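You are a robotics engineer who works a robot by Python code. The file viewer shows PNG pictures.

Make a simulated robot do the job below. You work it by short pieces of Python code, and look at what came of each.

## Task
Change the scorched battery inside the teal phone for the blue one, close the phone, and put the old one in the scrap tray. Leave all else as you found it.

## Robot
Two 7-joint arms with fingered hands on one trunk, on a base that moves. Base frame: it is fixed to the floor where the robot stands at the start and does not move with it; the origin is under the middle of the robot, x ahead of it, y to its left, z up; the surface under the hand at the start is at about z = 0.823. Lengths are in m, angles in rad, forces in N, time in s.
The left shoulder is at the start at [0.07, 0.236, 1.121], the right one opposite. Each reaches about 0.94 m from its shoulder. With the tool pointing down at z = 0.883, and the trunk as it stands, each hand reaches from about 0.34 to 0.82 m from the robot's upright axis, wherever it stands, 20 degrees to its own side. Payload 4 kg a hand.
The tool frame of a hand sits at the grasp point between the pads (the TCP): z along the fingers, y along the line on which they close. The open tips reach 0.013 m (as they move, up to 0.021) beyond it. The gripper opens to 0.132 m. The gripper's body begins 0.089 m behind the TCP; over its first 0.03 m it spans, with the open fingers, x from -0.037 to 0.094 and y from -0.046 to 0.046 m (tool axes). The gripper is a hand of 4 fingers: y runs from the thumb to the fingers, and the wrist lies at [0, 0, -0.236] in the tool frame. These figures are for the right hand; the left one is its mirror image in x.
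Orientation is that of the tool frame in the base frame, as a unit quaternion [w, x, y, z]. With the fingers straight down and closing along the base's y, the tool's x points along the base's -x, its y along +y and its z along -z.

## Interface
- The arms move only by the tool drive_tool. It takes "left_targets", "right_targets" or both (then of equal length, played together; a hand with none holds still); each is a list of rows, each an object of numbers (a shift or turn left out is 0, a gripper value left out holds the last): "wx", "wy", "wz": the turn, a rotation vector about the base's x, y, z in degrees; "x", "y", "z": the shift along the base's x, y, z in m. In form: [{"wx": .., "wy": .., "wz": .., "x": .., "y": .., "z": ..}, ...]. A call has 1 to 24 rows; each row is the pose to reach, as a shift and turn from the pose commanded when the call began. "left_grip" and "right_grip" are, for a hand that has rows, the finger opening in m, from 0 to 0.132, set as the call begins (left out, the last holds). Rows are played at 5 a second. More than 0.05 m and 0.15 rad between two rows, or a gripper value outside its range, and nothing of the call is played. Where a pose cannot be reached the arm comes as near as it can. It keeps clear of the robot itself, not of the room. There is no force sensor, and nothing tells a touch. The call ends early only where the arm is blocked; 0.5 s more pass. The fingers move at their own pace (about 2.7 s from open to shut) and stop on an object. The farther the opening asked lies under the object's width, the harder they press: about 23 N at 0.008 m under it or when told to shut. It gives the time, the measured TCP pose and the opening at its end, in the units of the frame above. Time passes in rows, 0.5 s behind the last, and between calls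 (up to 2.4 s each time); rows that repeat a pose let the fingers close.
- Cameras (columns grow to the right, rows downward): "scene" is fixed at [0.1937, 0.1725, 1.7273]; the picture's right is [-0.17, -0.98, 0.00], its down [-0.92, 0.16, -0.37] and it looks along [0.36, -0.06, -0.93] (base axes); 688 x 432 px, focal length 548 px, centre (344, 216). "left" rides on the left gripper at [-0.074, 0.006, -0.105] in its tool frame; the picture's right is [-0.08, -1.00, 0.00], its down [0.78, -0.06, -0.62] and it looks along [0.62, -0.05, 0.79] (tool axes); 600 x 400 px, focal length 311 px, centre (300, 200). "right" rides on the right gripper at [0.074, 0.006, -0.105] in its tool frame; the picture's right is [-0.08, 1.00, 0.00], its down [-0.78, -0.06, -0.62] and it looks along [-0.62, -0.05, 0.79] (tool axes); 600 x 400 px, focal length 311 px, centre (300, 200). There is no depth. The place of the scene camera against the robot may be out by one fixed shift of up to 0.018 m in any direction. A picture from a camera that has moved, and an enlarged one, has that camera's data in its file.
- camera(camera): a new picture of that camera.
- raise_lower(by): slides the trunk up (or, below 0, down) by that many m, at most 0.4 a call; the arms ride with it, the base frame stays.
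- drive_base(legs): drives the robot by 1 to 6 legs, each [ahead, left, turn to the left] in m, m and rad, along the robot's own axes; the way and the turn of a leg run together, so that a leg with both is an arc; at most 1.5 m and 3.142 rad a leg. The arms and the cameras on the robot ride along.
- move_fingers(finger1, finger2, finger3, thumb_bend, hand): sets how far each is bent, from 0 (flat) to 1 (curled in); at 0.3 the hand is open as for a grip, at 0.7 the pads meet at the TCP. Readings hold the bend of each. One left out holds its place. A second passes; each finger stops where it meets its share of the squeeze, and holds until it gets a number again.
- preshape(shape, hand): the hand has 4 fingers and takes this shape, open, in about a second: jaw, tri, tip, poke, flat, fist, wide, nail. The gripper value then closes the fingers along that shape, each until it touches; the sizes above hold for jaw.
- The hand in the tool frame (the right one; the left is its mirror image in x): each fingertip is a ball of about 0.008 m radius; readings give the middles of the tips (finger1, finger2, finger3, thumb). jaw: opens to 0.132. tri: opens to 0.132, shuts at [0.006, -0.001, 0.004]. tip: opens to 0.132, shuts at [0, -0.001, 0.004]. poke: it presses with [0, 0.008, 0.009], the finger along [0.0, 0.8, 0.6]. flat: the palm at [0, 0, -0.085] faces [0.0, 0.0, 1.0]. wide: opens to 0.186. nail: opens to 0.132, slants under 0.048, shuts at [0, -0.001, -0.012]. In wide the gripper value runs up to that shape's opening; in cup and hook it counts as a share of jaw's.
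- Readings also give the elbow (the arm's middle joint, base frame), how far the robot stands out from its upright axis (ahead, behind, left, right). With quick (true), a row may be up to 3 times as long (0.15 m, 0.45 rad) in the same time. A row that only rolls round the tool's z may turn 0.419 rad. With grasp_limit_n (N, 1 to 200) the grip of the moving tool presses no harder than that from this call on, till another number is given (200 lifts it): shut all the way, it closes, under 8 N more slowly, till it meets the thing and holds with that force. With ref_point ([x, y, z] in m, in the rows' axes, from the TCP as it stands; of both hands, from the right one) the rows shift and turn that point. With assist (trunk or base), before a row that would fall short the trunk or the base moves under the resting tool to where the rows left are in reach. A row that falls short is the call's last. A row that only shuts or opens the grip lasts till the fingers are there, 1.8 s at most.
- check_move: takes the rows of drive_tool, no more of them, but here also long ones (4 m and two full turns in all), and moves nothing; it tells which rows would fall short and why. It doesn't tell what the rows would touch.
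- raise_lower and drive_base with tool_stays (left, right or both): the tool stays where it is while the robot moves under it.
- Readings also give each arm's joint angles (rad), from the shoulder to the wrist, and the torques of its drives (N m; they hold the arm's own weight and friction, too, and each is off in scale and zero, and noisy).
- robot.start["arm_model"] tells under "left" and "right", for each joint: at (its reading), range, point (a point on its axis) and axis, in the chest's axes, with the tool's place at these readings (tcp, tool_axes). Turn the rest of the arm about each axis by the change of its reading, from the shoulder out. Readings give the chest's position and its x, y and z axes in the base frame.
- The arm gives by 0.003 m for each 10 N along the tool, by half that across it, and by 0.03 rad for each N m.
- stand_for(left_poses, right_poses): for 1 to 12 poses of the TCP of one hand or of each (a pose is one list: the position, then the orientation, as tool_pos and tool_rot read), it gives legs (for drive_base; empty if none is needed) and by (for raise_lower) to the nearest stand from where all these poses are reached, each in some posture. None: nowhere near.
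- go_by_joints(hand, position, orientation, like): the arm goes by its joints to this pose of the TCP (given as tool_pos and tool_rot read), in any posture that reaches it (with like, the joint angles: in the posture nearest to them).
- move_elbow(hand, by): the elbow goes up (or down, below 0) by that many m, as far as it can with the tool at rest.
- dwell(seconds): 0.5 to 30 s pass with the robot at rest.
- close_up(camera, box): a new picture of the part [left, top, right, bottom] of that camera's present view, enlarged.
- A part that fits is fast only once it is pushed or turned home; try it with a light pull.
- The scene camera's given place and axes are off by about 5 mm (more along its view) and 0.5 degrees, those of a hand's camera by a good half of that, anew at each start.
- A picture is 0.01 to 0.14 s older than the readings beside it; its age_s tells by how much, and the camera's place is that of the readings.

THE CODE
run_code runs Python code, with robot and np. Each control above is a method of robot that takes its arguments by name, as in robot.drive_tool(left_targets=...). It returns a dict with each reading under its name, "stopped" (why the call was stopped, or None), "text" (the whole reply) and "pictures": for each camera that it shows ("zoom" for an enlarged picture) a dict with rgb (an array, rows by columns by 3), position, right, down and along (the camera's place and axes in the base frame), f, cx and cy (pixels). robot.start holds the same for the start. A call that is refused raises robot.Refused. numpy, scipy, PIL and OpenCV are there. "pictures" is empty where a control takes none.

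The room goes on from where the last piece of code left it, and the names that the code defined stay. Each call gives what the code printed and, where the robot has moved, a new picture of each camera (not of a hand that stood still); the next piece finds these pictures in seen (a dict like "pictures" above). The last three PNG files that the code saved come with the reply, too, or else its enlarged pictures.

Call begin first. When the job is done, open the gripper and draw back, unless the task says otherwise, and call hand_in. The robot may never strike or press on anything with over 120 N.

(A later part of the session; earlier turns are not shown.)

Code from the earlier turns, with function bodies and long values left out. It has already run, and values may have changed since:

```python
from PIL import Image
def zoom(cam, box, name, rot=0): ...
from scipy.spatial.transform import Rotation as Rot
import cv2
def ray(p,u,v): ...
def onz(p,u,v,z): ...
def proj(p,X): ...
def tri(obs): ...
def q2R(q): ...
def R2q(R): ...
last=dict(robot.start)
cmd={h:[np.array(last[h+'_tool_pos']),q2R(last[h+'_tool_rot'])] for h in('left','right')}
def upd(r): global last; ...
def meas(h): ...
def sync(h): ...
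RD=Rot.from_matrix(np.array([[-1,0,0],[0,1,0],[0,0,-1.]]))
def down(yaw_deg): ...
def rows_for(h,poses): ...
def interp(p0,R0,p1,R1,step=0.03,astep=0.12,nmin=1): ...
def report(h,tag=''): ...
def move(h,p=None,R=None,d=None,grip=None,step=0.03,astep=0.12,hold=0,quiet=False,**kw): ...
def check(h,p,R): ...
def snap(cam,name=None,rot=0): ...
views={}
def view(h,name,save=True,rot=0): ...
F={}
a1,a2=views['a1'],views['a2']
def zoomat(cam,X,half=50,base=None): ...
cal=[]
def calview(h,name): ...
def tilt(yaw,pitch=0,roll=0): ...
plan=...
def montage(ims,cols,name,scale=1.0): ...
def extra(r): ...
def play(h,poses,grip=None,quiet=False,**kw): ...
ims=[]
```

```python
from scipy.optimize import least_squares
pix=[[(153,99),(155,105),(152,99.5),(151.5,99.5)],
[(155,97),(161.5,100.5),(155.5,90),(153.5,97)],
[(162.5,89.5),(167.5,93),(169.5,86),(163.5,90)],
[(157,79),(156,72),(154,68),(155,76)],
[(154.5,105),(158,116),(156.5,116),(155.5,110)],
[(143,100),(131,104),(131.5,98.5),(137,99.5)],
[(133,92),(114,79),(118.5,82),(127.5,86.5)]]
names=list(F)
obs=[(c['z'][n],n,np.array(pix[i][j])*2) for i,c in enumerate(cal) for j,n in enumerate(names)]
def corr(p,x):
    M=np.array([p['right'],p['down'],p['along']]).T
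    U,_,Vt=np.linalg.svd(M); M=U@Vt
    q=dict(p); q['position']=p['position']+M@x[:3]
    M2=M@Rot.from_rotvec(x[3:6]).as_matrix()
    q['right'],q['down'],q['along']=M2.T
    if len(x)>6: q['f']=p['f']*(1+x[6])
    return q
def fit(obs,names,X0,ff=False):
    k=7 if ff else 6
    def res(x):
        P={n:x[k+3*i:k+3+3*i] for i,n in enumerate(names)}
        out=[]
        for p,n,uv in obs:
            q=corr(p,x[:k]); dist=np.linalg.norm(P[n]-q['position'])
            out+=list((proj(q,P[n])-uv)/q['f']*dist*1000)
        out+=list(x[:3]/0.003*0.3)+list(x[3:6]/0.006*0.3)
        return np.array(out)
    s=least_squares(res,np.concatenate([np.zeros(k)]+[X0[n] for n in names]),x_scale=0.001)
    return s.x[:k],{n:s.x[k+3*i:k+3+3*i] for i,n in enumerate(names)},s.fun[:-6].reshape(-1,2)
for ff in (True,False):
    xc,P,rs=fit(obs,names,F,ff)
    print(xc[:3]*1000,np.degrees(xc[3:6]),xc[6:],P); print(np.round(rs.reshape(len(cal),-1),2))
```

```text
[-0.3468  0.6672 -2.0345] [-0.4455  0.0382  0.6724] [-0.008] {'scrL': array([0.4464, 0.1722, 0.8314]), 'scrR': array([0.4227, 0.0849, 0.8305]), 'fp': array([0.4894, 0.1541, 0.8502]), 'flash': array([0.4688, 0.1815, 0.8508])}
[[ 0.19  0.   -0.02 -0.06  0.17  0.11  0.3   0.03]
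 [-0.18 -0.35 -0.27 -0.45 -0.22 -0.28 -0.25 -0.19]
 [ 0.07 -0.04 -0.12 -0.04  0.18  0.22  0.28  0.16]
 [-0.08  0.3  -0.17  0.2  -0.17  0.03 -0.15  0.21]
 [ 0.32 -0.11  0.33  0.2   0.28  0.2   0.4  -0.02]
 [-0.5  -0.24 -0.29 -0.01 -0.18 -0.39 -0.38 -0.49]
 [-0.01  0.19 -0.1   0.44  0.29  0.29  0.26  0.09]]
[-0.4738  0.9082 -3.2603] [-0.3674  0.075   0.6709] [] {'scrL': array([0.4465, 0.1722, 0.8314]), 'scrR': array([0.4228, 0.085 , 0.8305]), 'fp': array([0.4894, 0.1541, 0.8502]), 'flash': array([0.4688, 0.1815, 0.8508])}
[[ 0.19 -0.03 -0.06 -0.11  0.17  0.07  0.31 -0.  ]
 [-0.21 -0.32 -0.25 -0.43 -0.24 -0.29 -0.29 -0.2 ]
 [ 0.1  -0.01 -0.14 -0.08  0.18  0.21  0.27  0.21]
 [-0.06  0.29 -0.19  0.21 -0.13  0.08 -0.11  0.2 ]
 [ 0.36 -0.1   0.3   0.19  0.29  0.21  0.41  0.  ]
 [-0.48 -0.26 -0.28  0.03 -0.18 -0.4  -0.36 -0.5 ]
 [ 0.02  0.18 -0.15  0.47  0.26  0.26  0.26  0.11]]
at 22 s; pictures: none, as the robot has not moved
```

```python
XC={'right':xc.copy(),'left':np.zeros(6)}
F=P
def C(p,h='right'): return corr(p,XC[h])
ud=(F['scrR']-F['scrL']); ud[2]=0; ud/=np.linalg.norm(ud)
vd=np.cross([0,0,1],ud); YAW=np.degrees(np.arctan2(vd[1],vd[0])); print(ud,vd,YAW)
O=(F['scrR']+F['scrL'])/2+vd*0.049; O[2]=0
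def W(u,v,z): return O+ud*u/1000+vd*v/1000+np.array([0,0,z/1000])
def toW(X): return np.array([(X-O)@ud,(X-O)@vd,X[2]])*1000
from PIL import ImageDraw
def ortho(ps,u0,u1,v0,v1,z,s=6,grid=10,name=None):
    if isinstance(ps,dict): ps=[ps]
    us=u0+(np.arange(int((u1-u0)*s))+0.5)/s; vs=v1-(np.arange(int((v1-v0)*s))+0.5)/s
    U,V=np.meshgrid(us,vs)
    X=O+U[...,None]*ud/1000+V[...,None]*vd/1000+np.array([0,0,z/1000])
    out=np.zeros(U.shape+(3,),np.uint8)
    for p in ps:
        D=X-p['position']; a=D@p['along']
        mu=(p['cx']+p['f']*(D@p['right'])/a-0.5).astype(np.float32); mv=(p['cy']+p['f']*(D@p['down'])/a-0.5).astype(np.float32)
        im=cv2.remap(np.ascontiguousarray(p['rgb']),mu,mv,cv2.INTER_CUBIC)
        ok=(mu>=1)&(mv>=1)&(mu<p['rgb'].shape[1]-2)&(mv<p['rgb'].shape[0]-2)&(a>0)
        out[ok]=im[ok]
    im=Image.fromarray(out); d=ImageDraw.Draw(im)
    if grid:
        for g in np.arange(np.ceil(u0/grid)*grid,u1,grid):
            x=(g-u0)*s; d.line([x,0,x,8],fill=(255,255,0)); d.text((x+2,8),'%g'%g,fill=(255,255,0))
            for g2 in np.arange(np.ceil(v0/grid)*grid,v1,grid):
                y=(v1-g2)*s; d.line([x-2,y,x+2,y],fill=(255,255,0)); d.line([x,y-2,x,y+2],fill=(255,255,0))
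        for g in np.arange(np.ceil(v0/grid)*grid,v1,grid):
            y=(v1-g)*s; d.line([0,y,8,y],fill=(255,255,0)); d.text((10,y-5),'%g'%g,fill=(255,255,0))
    if name: im.save(name)
    return np.array(im)
ortho(C(cal[4]['base']),-100,100,-60,60,850.5,name='z1.png')
ortho(C(cal[1]['base']),-100,100,-60,60,850.5,name='z2.png')
ortho(C(views['a1']),-200,260,-70,230,835,s=2.6,grid=20,name='z3.png')
for n in F: print(n,toW(F[n]))
```

```text
[-0.2618 -0.9651  0.    ] [ 0.9651 -0.2618  0.    ] -15.178241784211844
scrL [-45.1821 -49.     831.3926]
scrR [ 45.1821 -49.     830.4885]
fp [-38.9463  -2.8242 850.2006]
flash [-60.0231 -29.8612 850.7649]
at 22 s; pictures: z1.png, z2.png, z3.png
```

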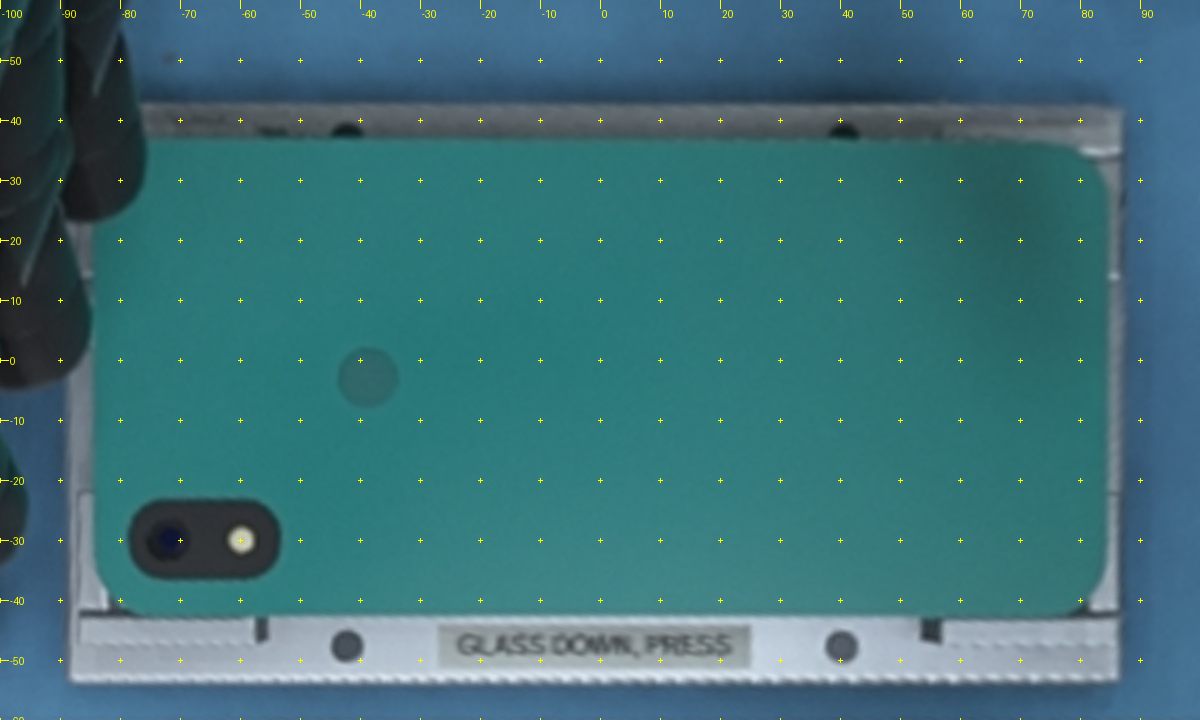

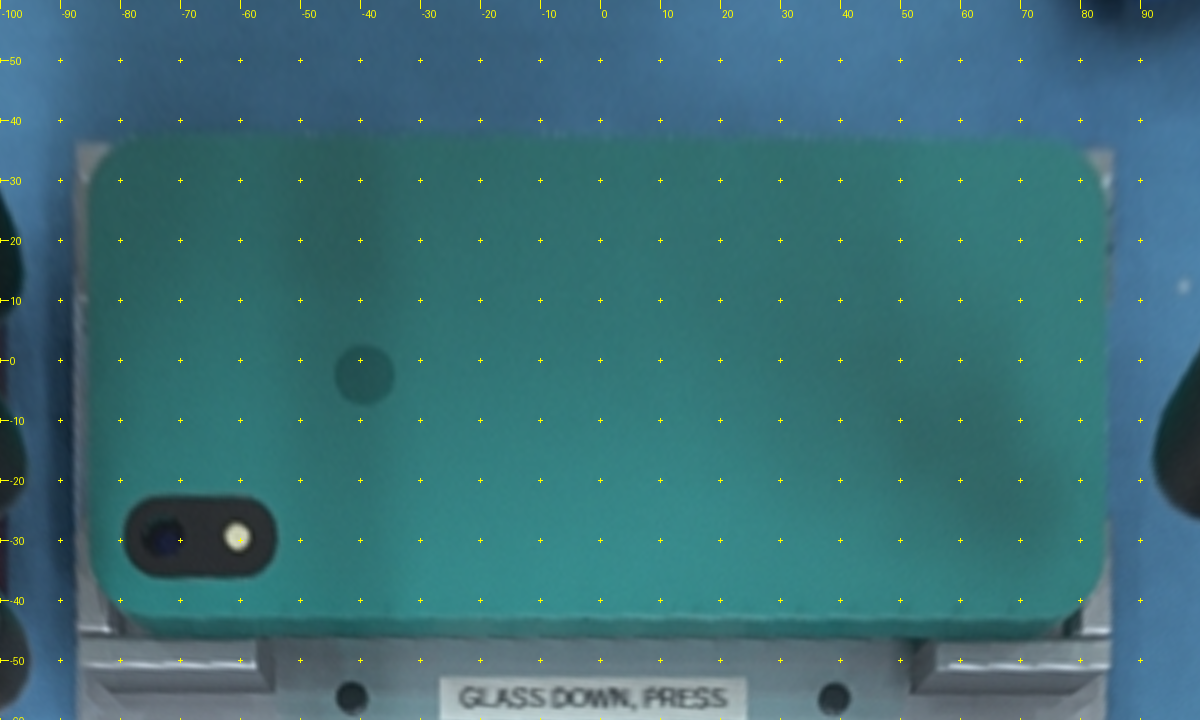

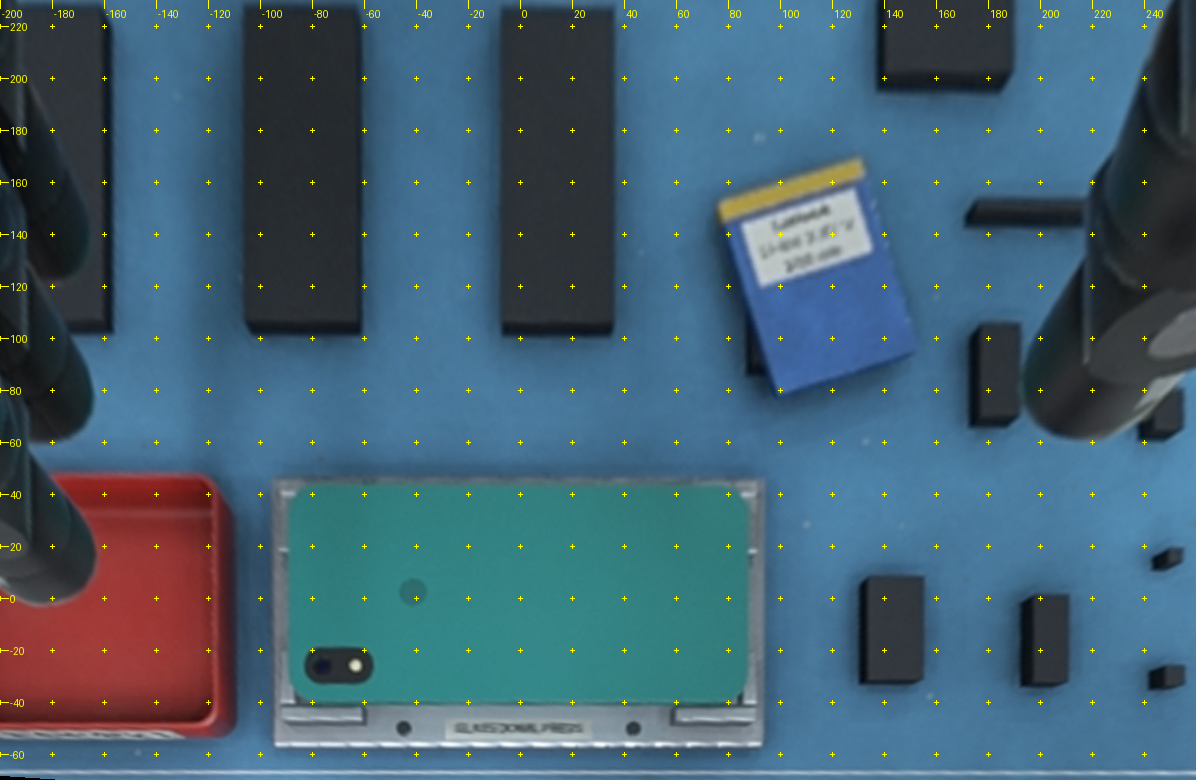

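```python
O=O+vd*(-0.0028)+ud*(-0.0002)
def Rw(yaw=0,pitch=0,roll=0): return tilt(YAW+yaw,pitch,roll)
def goto(h,p=None,R=None,tol=0.0003,it=3,quiet=False,**kw):
    p=np.array(p if p is not None else cmd[h][0],float); R=R if R is not None else cmd[h][1]
    r=move(h,p,R,quiet=True,**kw)
    for i in range(it):
        pm,Rm=meas(h)
        if np.linalg.norm(pm-p)<tol and (Rm*R.inv()).magnitude()<0.003: break
        sync(h); r=move(h,p,R,quiet=True,hold=1)
    if not quiet: rep(h)
    return r
def rep(h,tag=''):
    p,R=meas(h); e=(R*cmd[h][1].inv()).as_rotvec(degrees=True)
    print(tag,h,'t',last['time'],'W',np.round(toW(p),1),'cmdW',np.round(toW(cmd[h][0]),1),'roterr',np.round(e,2),'gap',last[h+'_finger_gap'])
move('right',W(60,0,950),Rw(90))
print(check('right',W(140,0,900),Rw(90,-30)))
goto('right',W(140,0,900),Rw(90,-30))
b=view('right','side1')
z=zoomat('right',W(80,0,842),110,b); Image.fromarray(z['rgb']).rotate(180).save('z1.png'); views['side1z']=z
print(last['right_joint angles'])
```

```text
right t 22.9 pos [0.4631 0.0606 0.9525] err mm [-0.5  1.9  2.5] rot err [ 0.12 -0.34  0.06] gap 0.1319 stop None
every row is in reach
right fingertips at the last pose, as now bent (base frame): [[0.367, -0.015, 0.884], [0.372, 0.005, 0.895], [0.378, 0.024, 0.907], [0.516, -0.035, 0.897]]
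 right t 26.3 W [140.7   0.6 900.3] cmdW [140.  -0. 900.] roterr [-0.16 -0.15 -0.18] gap 0.1319
[2.236, 0.62, -2.192, 2.267, -0.576, 0.12, 0.349]
at 26 s; pictures: scene, right, side1.png, z1.png
```

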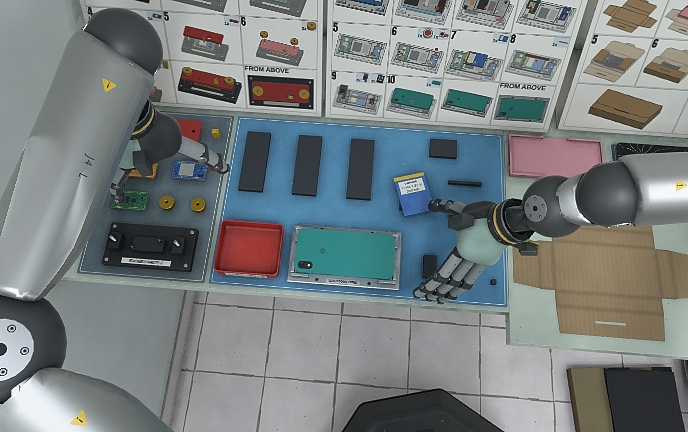

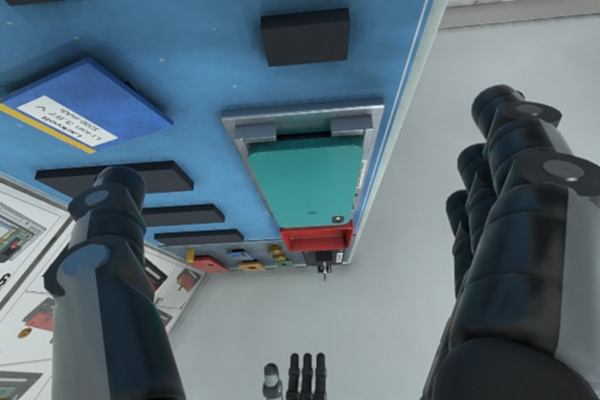

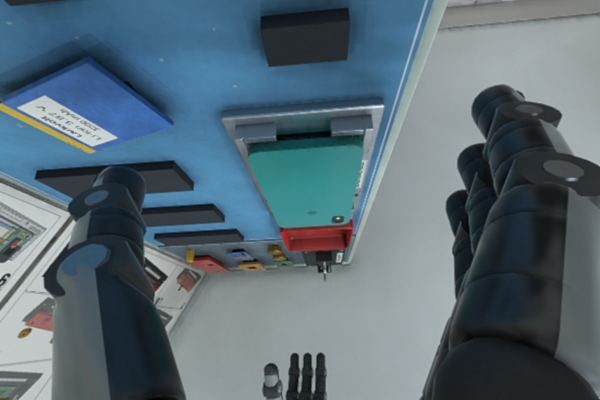

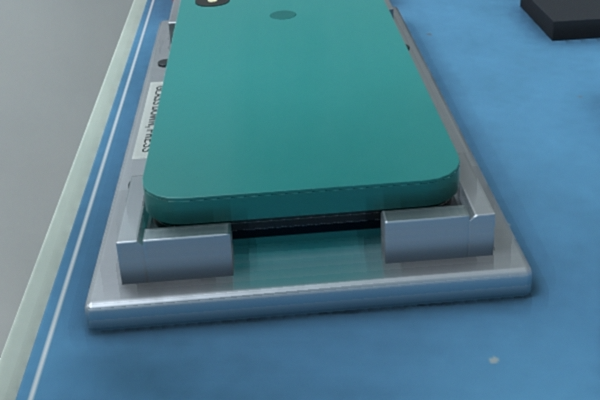

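```python
z=zoomat('right',W(82,0,841),55,views['side1']); Image.fromarray(z['rgb']).rotate(180).save('z1.png'); views['side1zz']=z
move('right',W(260,0,990),Rw(90))
def grip(h,g,n=1,quiet=False,**kw):
    r=play(h,[tuple(cmd[h])]*n,grip=g,quiet=True,**kw)
    if not quiet: print(h,'ask',g,'gap',r[h+'_finger_gap'],'bend',r[h+'_bend'],'tips',r[h+'_fingertips'])
    return r
for g in (0.10,0.08,0.06,0.03,0.01): grip('right',g,3)
upd(robot.preshape(shape='nail',hand='right'))
for g in (0.08,0.06,0.048,0.03,0.02,0.012,0.006,0.0): grip('right',g,3)
view('right','nail0')
grip('right',0.02,3); view('right','nail20')
```

```text
right t 27.8 pos [ 0.4141 -0.1355  0.9919] err mm [ 2.9 -1.2  1.9] rot err [ 0.39 -0.13 -0.03] gap 0.1319 stop None
right ask 0.1 gap 0.0997 bend [0.4, 0.4, 0.4, 0.4] tips [[0.023, 0.0576, 0.0052], [-0.0001, 0.0583, 0.0053], [-0.0233, 0.0575, 0.0052], [0.0006, -0.0593, 0.0044]]
right ask 0.08 gap 0.0791 bend [0.46, 0.46, 0.46, 0.46] tips [[0.0231, 0.0478, 0.0048], [0.0002, 0.0484, 0.0052], [-0.023, 0.0482, 0.0045], [0.0005, -0.049, 0.0037]]
right ask 0.06 gap 0.0608 bend [0.52, 0.52, 0.52, 0.51] tips [[0.024, 0.0378, 0.0053], [0.0006, 0.0383, 0.0054], [-0.0231, 0.0375, 0.0048], [0.0, -0.0415, 0.0041]]
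right ask 0.03 gap 0.0293 bend [0.61, 0.61, 0.61, 0.61] tips [[0.0228, 0.0227, 0.0055], [-0.0005, 0.0224, 0.0047], [-0.0222, 0.0221, 0.0052], [0.0009, -0.024, 0.0035]]
right ask 0.01 gap 0.0089 bend [0.67, 0.67, 0.67, 0.67] tips [[0.024, 0.0131, 0.006], [0.0008, 0.0127, 0.0053], [-0.0228, 0.0128, 0.0057], [0.0004, -0.0147, 0.0035]]
right ask 0.08 gap 0.0801 bend [0.01, 0.46, 0.01, 0.46] tips [[0.0229, 0.1025, -0.0108], [-0.0001, 0.0483, 0.0041], [-0.0226, 0.1024, -0.0108], [-0.0008, -0.051, 0.0033]]
right ask 0.06 gap 0.06 bend [0.03, 0.53, 0.03, 0.42] tips [[0.0236, 0.0985, -0.0093], [-0.0001, 0.0381, -0.0025], [-0.0231, 0.0988, -0.0091], [-0.0001, -0.0392, -0.0038]]
right ask 0.048 gap 0.0485 bend [0.02, 0.59, 0.02, 0.42] tips [[0.023, 0.1019, -0.0113], [0.0002, 0.0315, -0.0113], [-0.0229, 0.1013, -0.0116], [0.0, -0.0347, -0.0117]]
right ask 0.03 gap 0.0276 bend [0.04, 0.66, 0.04, 0.5] tips [[0.0228, 0.0985, -0.0084], [0.0004, 0.0224, -0.0112], [-0.0225, 0.0988, -0.0085], [-0.0002, -0.0236, -0.0119]]
right ask 0.02 gap 0.0181 bend [0.01, 0.7, 0.02, 0.53] tips [[0.023, 0.1023, -0.0119], [-0.0001, 0.0169, -0.0121], [-0.0228, 0.1017, -0.0122], [0.0001, -0.0194, -0.0118]]
right ask 0.012 gap 0.012 bend [0.01, 0.73, 0.01, 0.56] tips [[0.023, 0.1023, -0.0119], [0.0003, 0.0123, -0.0121], [-0.0228, 0.1017, -0.0122], [-0.0003, -0.015, -0.0143]]
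right ask 0.006 gap 0.006 bend [0.0, 0.73, 0.01, 0.89] tips [[0.0231, 0.1031, -0.0125], [-0.0008, 0.0101, -0.0114], [-0.0227, 0.1023, -0.0126], [0.0006, -0.0133, -0.0123]]
right ask 0.0 gap 0.0 bend [0.13, 0.76, 0.11, 0.89] tips [[0.0221, 0.0911, -0.0025], [0.0, 0.0046, -0.0117], [-0.0234, 0.0924, -0.0035], [0.0002, -0.0066, -0.0129]]
right ask 0.02 gap 0.0195 bend [0.03, 0.7, 0.01, 0.53] tips [[0.0231, 0.1005, -0.0105], [0.0004, 0.0179, -0.0115], [-0.0223, 0.103, -0.0119], [0.0006, -0.02, -0.0135]]
at 51 s; pictures: scene, right, z1.png, nail0.png, nail20.png
```

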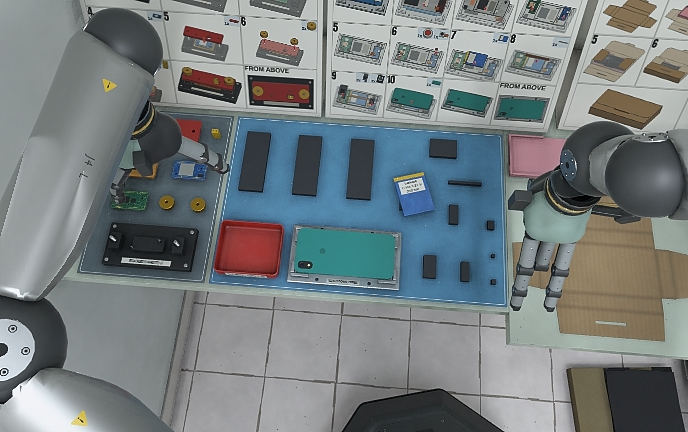

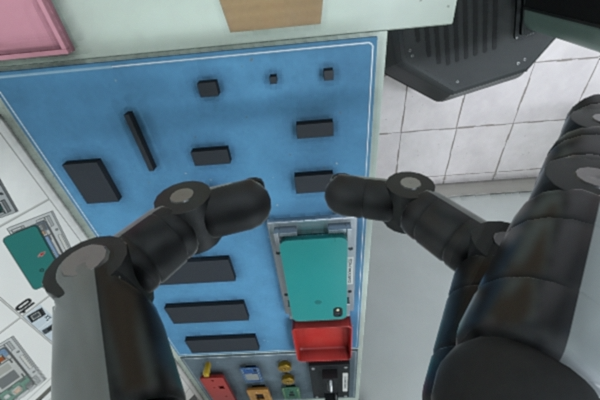

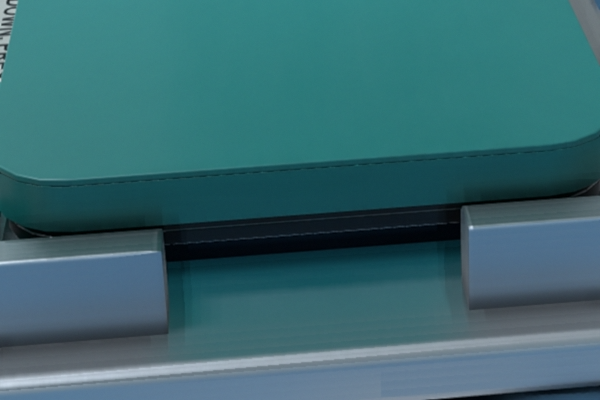

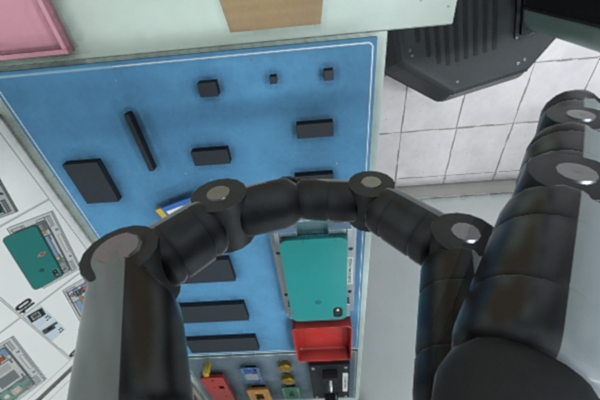

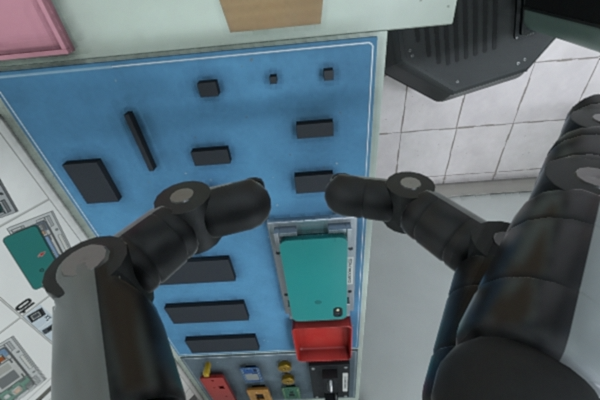

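```python
upd(robot.preshape(shape='jaw',hand='right'))
sync('left')
calR=cal; cal=[]
plan=[('d0',W(-20,-40,960),Rw(0)),
      ('d1',W(-20,-30,930),Rw(45)),
      ('d2',W(-20,-10,940),Rw(90)),
      ('d3',W(-30,-10,930),Rw(90,-15)),
      ('d4',W(-10,-20,930),Rw(130)),
      ('d5',W(0,-10,900),Rw(90))]
for n,p,R in plan:
    t=check('left',p,R); print(t.split('\n')[0])
    if 'every row' not in t: continue
    move('left',p,R,hold=1)
    calview('left',n); sync('left')
    print(last['left_joint angles'])
montage([c['base']['rgb'] for c in cal],2,'z1.png')
ims=[]
for c in cal:
    for n in F:
        ims.append(cv2.resize(c['z'][n]['rgb'],(300,200),interpolation=cv2.INTER_AREA) if n in c['z'] else np.zeros((200,300,3),np.uint8))
montage(ims,4,'z2.png')
```

```text
every row is in reach
 left t 54.5 pos [0.4451 0.1466 0.9592] err mm [-0.8  0.2 -0.8] rot err [-0.14 -0.21  0.25] gap 0.1318 stop None
[2.389, 0.552, -2.086, 2.107, -1.176, 0.555, -1.915]
every row is in reach
 left t 56.3 pos [0.4566 0.1421 0.9301] err mm [ 1.  -1.7  0.1] rot err [-0.09  0.33  0.2 ] gap 0.1318 stop None
[2.279, 0.545, -2.058, 2.068, -1.206, 0.482, -1.154]
every row is in reach
 left t 58.1 pos [0.4723 0.1373 0.9425] err mm [-2.6 -1.3  2.5] rot err [ 0.13  0.39 -0.26] gap 0.1318 stop None
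[2.274, 0.515, -2.044, 1.991, -1.237, 0.511, -0.424]
every row is in reach
 left t 59.1 pos [0.4791 0.1495 0.9288] err mm [ 1.6  1.3 -1.2] rot err [ 0.13 -0.35 -0.36] gap 0.1318 stop None
[2.327, 0.295, -2.147, 1.99, -1.278, 0.452, -0.337]
every row is in reach
 left t 61.2 pos [0.4618 0.1321 0.9299] err mm [-0.8  0.6 -0.1] rot err [0.06 0.1  0.34] gap 0.1318 stop None
[2.262, 0.517, -2.04, 2.039, -1.211, 0.482, 0.337]
every row is in reach
 left t 62.7 pos [0.4709 0.1201 0.9002] err mm [1.3 0.8 0.2] rot err [ 0.2   0.3  -0.35] gap 0.1318 stop None
[2.234, 0.449, -2.114, 2.007, -1.119, 0.442, -0.346]
at 63 s; pictures: scene, right, left, z1.png, z2.png
```

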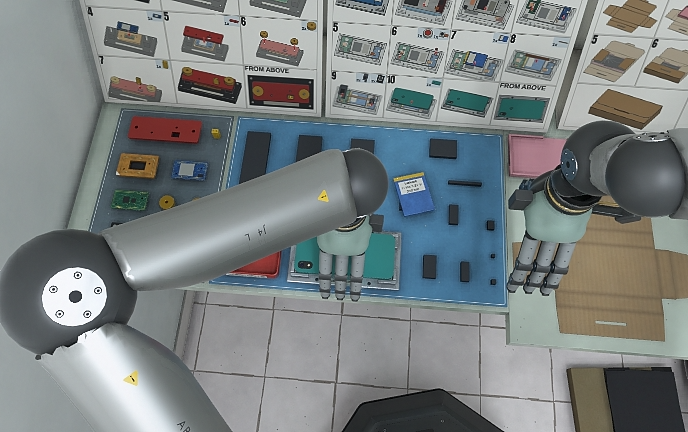

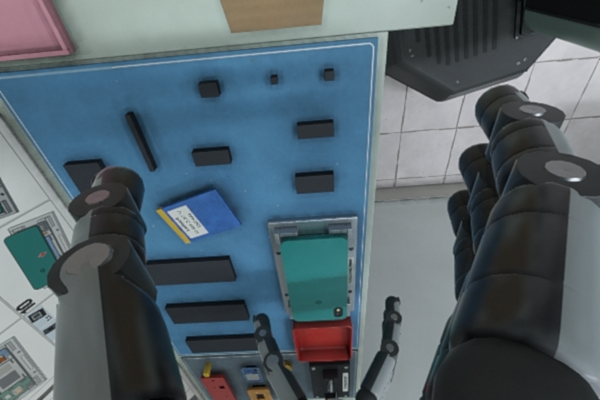

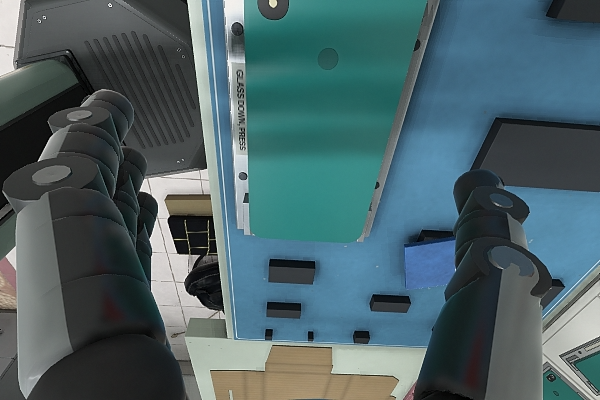

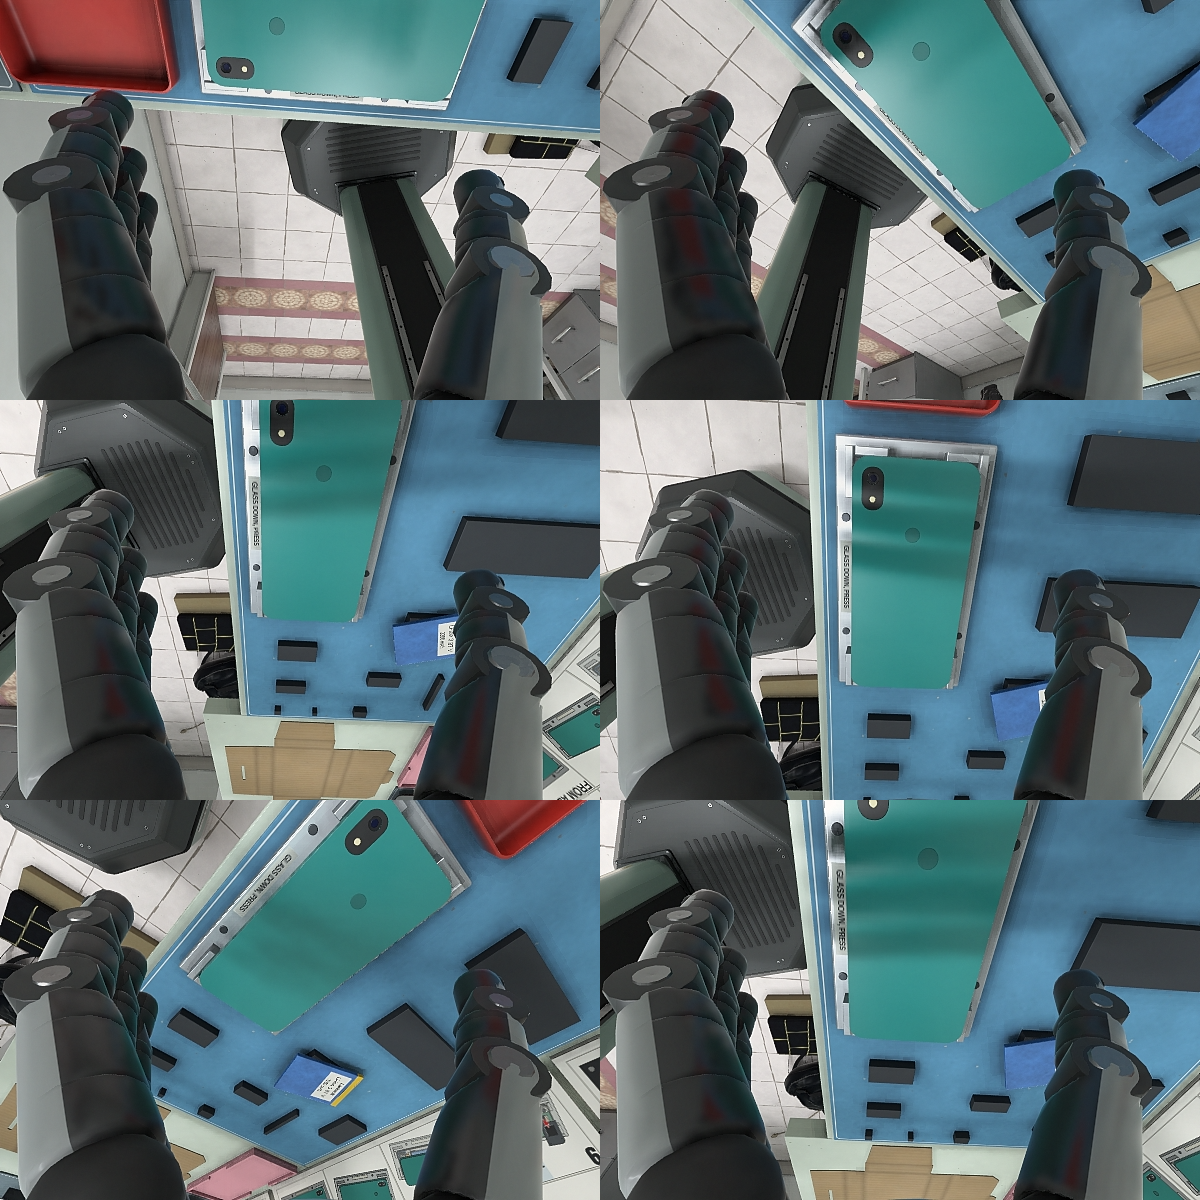

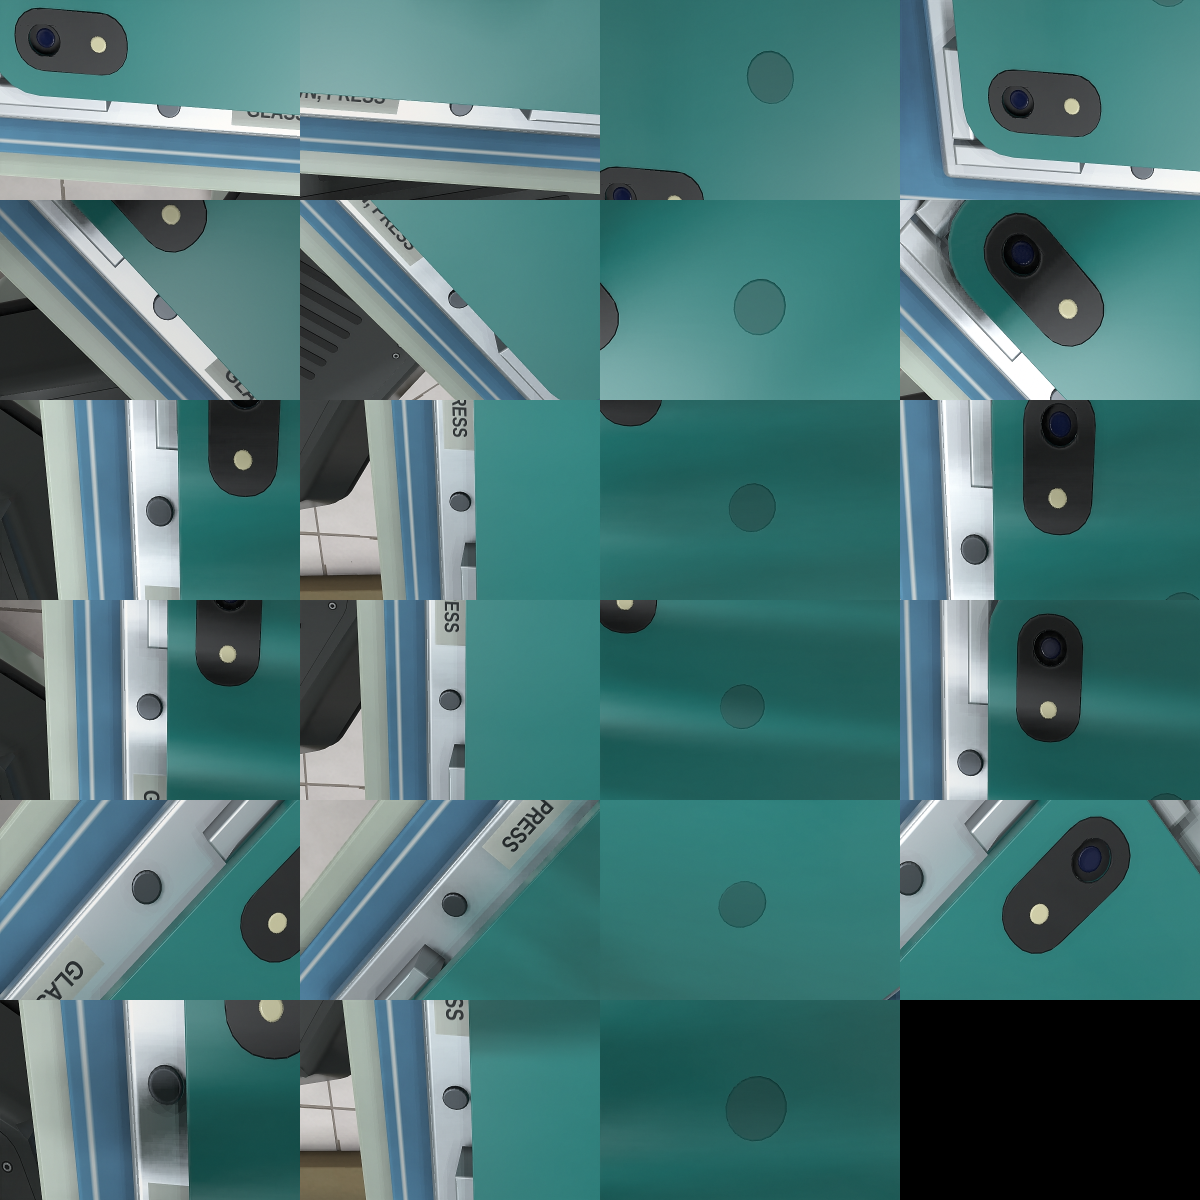

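```python
pixL=[[None,None,(170,77.5),(171.5,106)],
[None,None,(159.5,107),(168,109)],
[(159,111),(159.5,102),(152,108),(157.5,98.5)],
[(149,107),(150,100),(142,107),(148,110)],
[(146.5,87.5),(154.5,105),(142,104),(139,114)],
[(164.5,85),(155.5,98),(156,108.5),None]]
obsL=[(c['z'][n],n,np.array(pixL[i][j])*2) for i,c in enumerate(cal) for j,n in enumerate(names) if pixL[i][j]]
xl,PL,rs=fit(obsL,names,F)
print(xl[:3]*1000,np.degrees(xl[3:6])); print(np.round(rs,2).T)
for n in names: print(n,toW(PL[n]),toW(F[n]))
XC['left']=xl; calL=cal
for g in (0.11,0.10,0.09,0.08,0.10): grip('left',g,3)
```

```text
[-1.616   2.9365 -2.1218] [ 0.9518  0.7471 -1.6529]
[[-0.13 -0.01 -0.4  -0.5  -0.31 -0.82 -0.23 -0.33  0.38 -0.19  0.8   0.63
   0.34  0.53 -0.02 -0.07  0.04  0.96 -0.55]
 [-0.6  -0.46  0.46  0.4  -0.14  0.2   0.09  0.02 -0.16  0.48  0.08  0.08
  -0.47 -0.65 -0.02 -0.09  0.81  0.17 -0.13]]
scrL [-42.7935 -47.488  826.723 ] [-44.9821 -46.2    831.3926]
scrR [ 47.163  -44.4105 827.4134] [ 45.3821 -46.2    830.4885]
fp [-37.7554  -0.4941 844.805 ] [-38.7463  -0.0242 850.2006]
flash [-57.934  -28.4698 846.1183] [-59.8231 -27.0612 850.7649]
left ask 0.11 gap 0.1086 bend [0.37, 0.37, 0.37, 0.37] tips [[-0.0222, 0.0622, 0.005], [0.0, 0.063, 0.0055], [0.0228, 0.0628, 0.0043], [-0.0002, -0.0642, 0.0036]]
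left ask 0.1 gap 0.0983 bend [0.4, 0.4, 0.4, 0.4] tips [[-0.0231, 0.0561, 0.0056], [0.0, 0.0567, 0.0044], [0.0229, 0.057, 0.0045], [0.0002, -0.0566, 0.0044]]
left ask 0.09 gap 0.0896 bend [0.42, 0.42, 0.42, 0.43] tips [[-0.0227, 0.0541, 0.0054], [-0.0001, 0.0535, 0.005], [0.0227, 0.0544, 0.0047], [0.0004, -0.0538, 0.0028]]
left ask 0.08 gap 0.0792 bend [0.46, 0.46, 0.46, 0.46] tips [[-0.0237, 0.0474, 0.005], [0.0, 0.0477, 0.0052], [0.0227, 0.0481, 0.0049], [0.0004, -0.0489, 0.0037]]
left ask 0.1 gap 0.0984 bend [0.4, 0.4, 0.4, 0.41] tips [[-0.023, 0.0573, 0.0056], [0.0001, 0.0583, 0.0054], [0.0231, 0.058, 0.005], [-0.0005, -0.0586, 0.0034]]
at 70 s; pictures: scene, left
```

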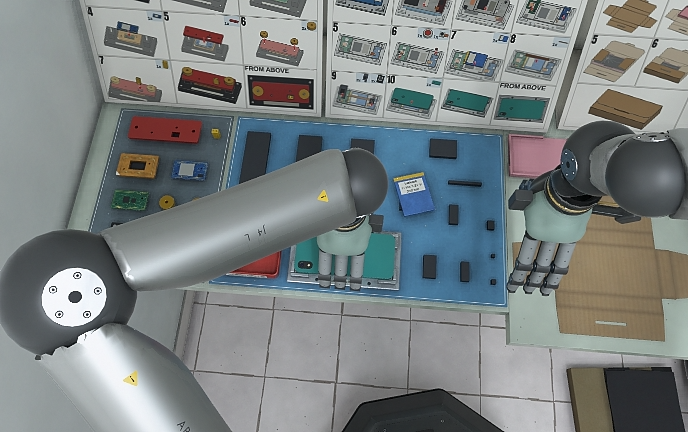

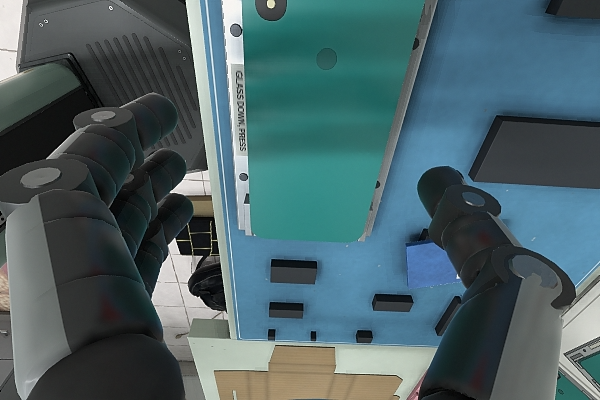

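```python
def resL(x,free=True):
    out=[]
    for p,n,uv in obsL:
        q=corr(p,x[:6]); X=F[n]+(x[6:9] if free else 0); dist=np.linalg.norm(X-q['position'])
        out+=list((proj(q,X)-uv)/q['f']*dist*1000)
    out+=list(x[:3]/0.003*0.4)+list(x[3:6]/0.006*0.4)+list(x[6:9]/0.003*0.4)
    return np.array(out)
for free in (True,False):
    s=least_squares(resL,np.zeros(9),x_scale=0.001,args=(free,))
    print(s.x[:3]*1000,np.degrees(s.x[3:6]),s.x[6:]*1000); print(np.round(s.fun[:-9].reshape(-1,2).T,2))
    if free: xl_free=s.x.copy()
    else: xl_fix=s.x.copy()
def tipsW(h):
    p,R=meas(h); return p+R.apply(np.array(last[h+'_fingertips']))
def drawtips(h,z,xs):
    im=Image.fromarray(z['rgb']); d=ImageDraw.Draw(im)
    for x,col in xs:
        q=corr(z,x)
        for T in tipsW(h):
            u,v=proj(q,T); r=0.008*q['f']/((T-q['position'])@q['along'])
            d.ellipse([u-r,v-r,u+r,v+r],outline=col); d.ellipse([u-1,v-1,u+1,v+1],fill=col)
    return np.array(im)
grip('left',0.03,3); grip('right',0.03,3)
zl=robot.close_up(camera='left',box=[180,100,420,260])['pictures']['zoom']
zr=robot.close_up(camera='right',box=[180,100,420,260])['pictures']['zoom']
def gam(im,g=0.6): return (255*(im/255.)**g).astype(np.uint8)
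zl['rgb']=gam(zl['rgb']);zr['rgb']=gam(zr['rgb'])
montage([drawtips('left',zl,[(np.zeros(6),'yellow'),(xl,'red'),(xl_free[:6],'lime'),(xl_fix[:6],'cyan')]),drawtips('right',zr,[(np.zeros(6),'yellow'),(XC['right'],'lime')])],2,'z1.png')
```

```text
[-0.7076  3.7103 -2.4979] [ 0.9434  0.0653 -0.4603] [-0.8698 -1.5952 -2.8158]
[[-0.41 -0.61 -0.37 -0.53 -0.1  -1.38 -0.45 -0.2   1.65  0.3   1.56  1.7
   0.44 -0.42 -0.15  0.21 -0.13  0.14 -1.07]
 [-0.34 -0.72  0.77 -0.01  0.13  0.2   0.64 -0.   -0.09  0.45  0.39 -0.12
  -0.63 -1.5  -0.14 -0.57  1.06  0.2   0.4 ]]
[ 0.3868  4.2922 -4.9621] [ 1.0485 -0.0695 -0.6998] [0. 0. 0.]
[[-2.58 -2.74 -1.61 -1.89  0.18 -1.31 -0.14  0.06  1.85  0.19  1.78  1.91
   1.94  0.8   1.14  1.65 -0.05  0.03 -0.91]
 [ 0.85  0.33  0.7  -0.18 -0.15  0.23  0.53 -0.3  -1.16 -0.32 -0.48 -1.19
   0.14 -0.91  0.72  0.25  0.6   0.14  0.14]]
left ask 0.03 gap 0.031 bend [0.61, 0.61, 0.61, 0.61] tips [[-0.0223, 0.0228, 0.0057], [0.0003, 0.0234, 0.0041], [0.0225, 0.0232, 0.0044], [-0.0002, -0.0241, 0.0033]]
right ask 0.03 gap 0.0298 bend [0.61, 0.61, 0.61, 0.61] tips [[0.0231, 0.0219, 0.0049], [-0.0003, 0.0229, 0.0053], [-0.023, 0.0224, 0.0049], [0.0003, -0.0247, 0.0033]]
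at 75 s; pictures: scene, right, left, z1.png
```

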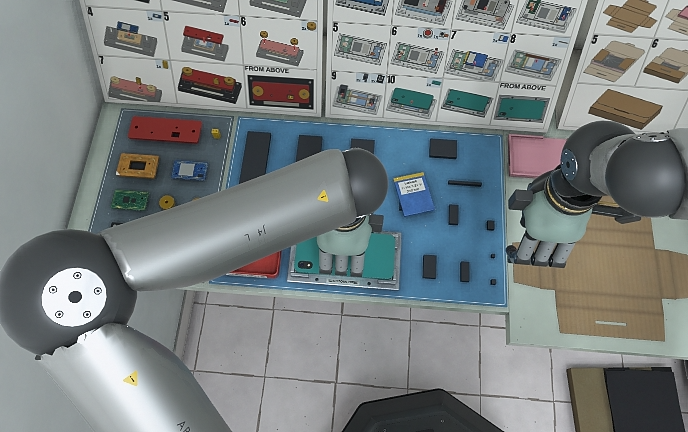

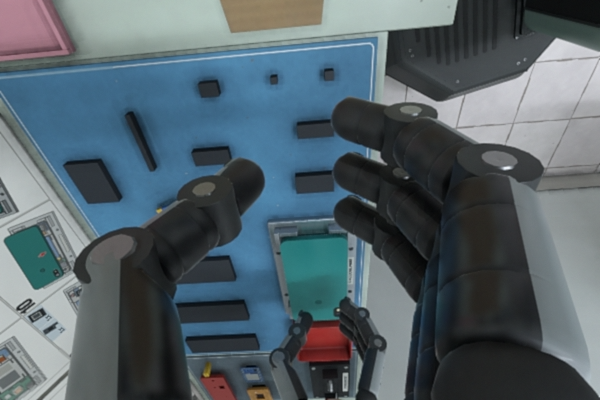

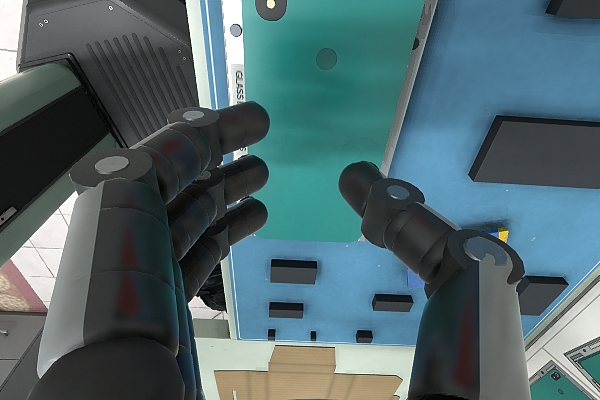

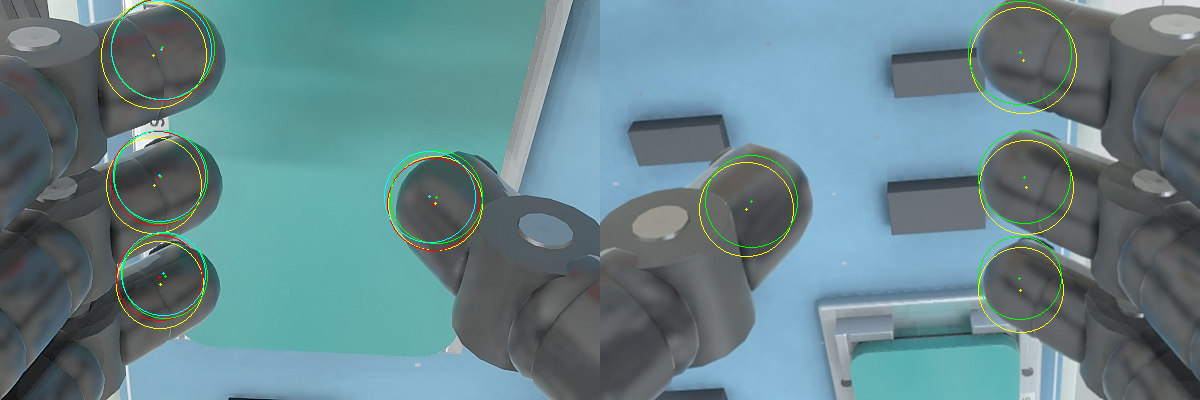

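```python
rep('left'); print(toW(calL[5]['tool'][0]))
def projd(q,X,k1):
    d=np.array(X)-q['position']; a=d@q['along']; x=d@q['right']/a; y=d@q['down']/a; s=1+k1*(x*x+y*y)
    return np.array([q['cx']+q['f']*x*s,q['cy']+q['f']*y*s])
def joint(useF,useK):
    def res(x):
        P={n:x[19+3*i:22+3*i] for i,n in enumerate(names)}; out=[]
        for ob,xx,off in((obs,x[:8],0),(obsL,x[8:16],x[16:19])):
            for p,n,uv in ob:
                q=corr(p,xx[:7]); X=P[n]+off; dist=np.linalg.norm(X-q['position'])
                out+=list((projd(q,X,xx[7])-uv)/q['f']*dist*1000)
        for xx in (x[:8],x[8:16]):
            out+=list(xx[:3]/0.003*0.4)+list(xx[3:6]/0.006*0.4)+[xx[6]*(10 if useF else 1e5),xx[7]*(3 if useK else 1e5)]
        out+=list(x[16:19]/0.002*0.4)
        return np.array(out)
    s=least_squares(res,np.concatenate([np.zeros(19)]+[F[n] for n in names]),x_scale=0.001)
    x=s.x; print('F',useF,'K',useK,'cost',s.cost)
    for xx in (x[:8],x[8:16]): print(xx[:3]*1000,np.degrees(xx[3:6]),xx[6:])
    print('off',x[16:19]*1000); print([np.round(toW(x[19+3*i:22+3*i]),1) for i in range(4)])
    print(np.round(s.fun[2*len(obs):2*len(obs)+2*len(obsL)].reshape(-1,2).T,1))
    return x
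for a,b in((0,0),(1,0),(1,1)): xj=joint(a,b)
```

```text
left t 75.2 W [ -1.2  -9.1 900.5] cmdW [ -1.1  -9.  900.2] roterr [-0.18 -0.14  0.16] gap 0.0306
[ -1.1304  -8.9991 900.2   ]
F 0 K 0 cost 10.276897077652286
[-1.1243  0.8869 -2.263 ] [-0.3578  0.3796  0.0462] [-0. -0.]
[-1.2222  3.4122 -2.1882] [ 0.8748  0.3928 -0.9904] [-0. -0.]
off [-0.594  -1.5095 -2.2977]
[array([-44.5, -46.7, 831.3]), array([ 45.6, -45.3, 830.5]), array([-38.9,  -0.4, 849.7]), array([-59.3, -27.8, 850.8])]
[[-0.4 -0.3 -0.4 -0.5 -0.2 -1.1 -0.4 -0.4  1.   0.1  1.2  1.1  0.5 -0.
   0.1  0.1 -0.1  0.6 -0.8]
 [-0.6 -0.6  0.6  0.4  0.1  0.2  0.3  0.1 -0.2  0.4  0.1 -0.  -0.5 -1.1
  -0.1 -0.3  1.   0.2  0.1]]
F 1 K 0 cost 9.305082936035022
[-0.8879  0.8051 -1.5323] [-0.4119  0.3047  0.0678] [-0.0072 -0.    ]
[-1.5317  2.6699  3.438 ] [ 0.5882  0.5314 -1.0258] [-0.0352 -0.    ]
off [-0.6059 -1.6762 -2.0942]
[array([-44.6, -46.7, 831.4]), array([ 45.7, -45.5, 830.6]), array([-39.1,  -0.4, 849.8]), array([-59.5, -27.8, 850.8])]
[[-0.3 -0.2 -0.3 -0.5 -0.2 -1.  -0.4 -0.4  1.2  0.3  1.1  1.1  0.4 -0.1
  -0.1  0.1 -0.3  0.5 -0.6]
 [-0.6 -0.4  0.5  0.3  0.3  0.3  0.5  0.1 -0.1 -0.1  0.2  0.  -0.5 -0.9
   0.1 -0.4  0.6  0.3 -0.2]]
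F 1 K 1 cost 8.97699205770702
[-0.8844  0.7503 -0.7715] [-0.427  0.313  0.058] [-0.0075 -0.0129]
[-1.3541  2.0229  5.8413] [ 0.464   0.4724 -0.9678] [-0.0376 -0.0327]
off [-0.5642 -1.7059 -2.2668]
[array([-44.6, -46.7, 831.3]), array([ 45.6, -45.4, 830.6]), array([-38.9,  -0.4, 849.9]), array([-59.4, -27.8, 850.8])]
[[-0.2 -0.2 -0.2 -0.6 -0.2 -1.  -0.4 -0.5  1.1  0.3  1.2  1.   0.4 -0.2
  -0.   0.1 -0.3  0.4 -0.6]
 [-0.3 -0.5  0.5  0.2  0.3  0.1  0.4  0.2 -0.2  0.1  0.1 -0.1 -0.3 -1.
   0.  -0.3  0.7  0.3 -0.3]]
at 75 s; pictures: none, as the robot has not moved
```

```python
xj=joint(0,0)
XC['right']=xj[:6].copy(); XC['left']=xj[8:14].copy(); OFFL=xj[16:19].copy()
F={n:xj[19+3*i:22+3*i] for i,n in enumerate(names)}
ud=(F['scrR']-F['scrL']); ud[2]=0; ud/=np.linalg.norm(ud)
vd=np.cross([0,0,1],ud); YAW=np.degrees(np.arctan2(vd[1],vd[0]))
O=(F['scrR']+F['scrL'])/2+vd*0.046; O[2]=0
print(YAW,O,[np.round(toW(F[n]),1) for n in F])
def C(p,h='right'):
    q=corr(p,XC[h])
    if h=='left': q['position']=q['position']-OFFL
    return q
def WL(u,v,z): return W(u,v,z)+OFFL
grip('right',0.132,3,quiet=True); grip('left',0.10,3,quiet=True)
sync('right'); sync('left')
goto('right',W(170,0,905),Rw(90,-30))
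goto('left',WL(0,0,870),Rw(90))
def look(h,X,half,name=None,rot=None,g=1.0):
    z=zoomat(h,X,half); z['tool']=meas(h)
    if name:
        im=gam(z['rgb'],g) if g!=1 else z['rgb']
        if rot is None: rot=(h=='right')
        Image.fromarray(im[::-1,::-1] if rot else im).save(name)
    return z
z=look('right',W(0,0,855),110,'z1.png',g=0.8)
ortho(C(snap('left'),'left'),-60,100,-70,70,850.3,s=5,name='z2.png')
print(np.round([toW(t-OFFL) for t in tipsW('left')],1))
```

```text
F 0 K 0 cost 10.276897077652286
[-1.1243  0.8869 -2.263 ] [-0.3578  0.3796  0.0462] [-0. -0.]
[-1.2222  3.4122 -2.1882] [ 0.8748  0.3928 -0.9904] [-0. -0.]
off [-0.594  -1.5095 -2.2977]
[array([-44.5, -46.7, 831.3]), array([ 45.6, -45.3, 830.5]), array([-38.9,  -0.4, 849.7]), array([-59.3, -27.8, 850.8])]
[[-0.4 -0.3 -0.4 -0.5 -0.2 -1.1 -0.4 -0.4  1.   0.1  1.2  1.1  0.5 -0.
   0.1  0.1 -0.1  0.6 -0.8]
 [-0.6 -0.6  0.6  0.4  0.1  0.2  0.3  0.1 -0.2  0.4  0.1 -0.  -0.5 -1.1
  -0.1 -0.3  1.   0.2  0.1]]
-14.306103733866507 [0.4793 0.1168 0.    ] [array([-45. , -46. , 831.3]), array([ 45. , -46. , 830.5]), array([-38.8,   0.2, 849.7]), array([-59.6, -26.9, 850.8])]
 right t 84.2 W [171.2  -0.3 905.3] cmdW [170.   0. 905.] roterr [-0.15  0.08 -0.07] gap 0.1308
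 left t 86.7 W [  2.3   0.4 866.9] cmdW [  1.6  -0.2 867.7] roterr [-0.32  0.04 -0.07] gap 0.0991
[[-22.2 -57.3 863.3]
 [  0.6 -56.7 863.5]
 [ 22.8 -56.9 863.5]
 [  1.2  59.2 865.1]]
at 87 s; pictures: scene, right, left, z1.png, z2.png
```

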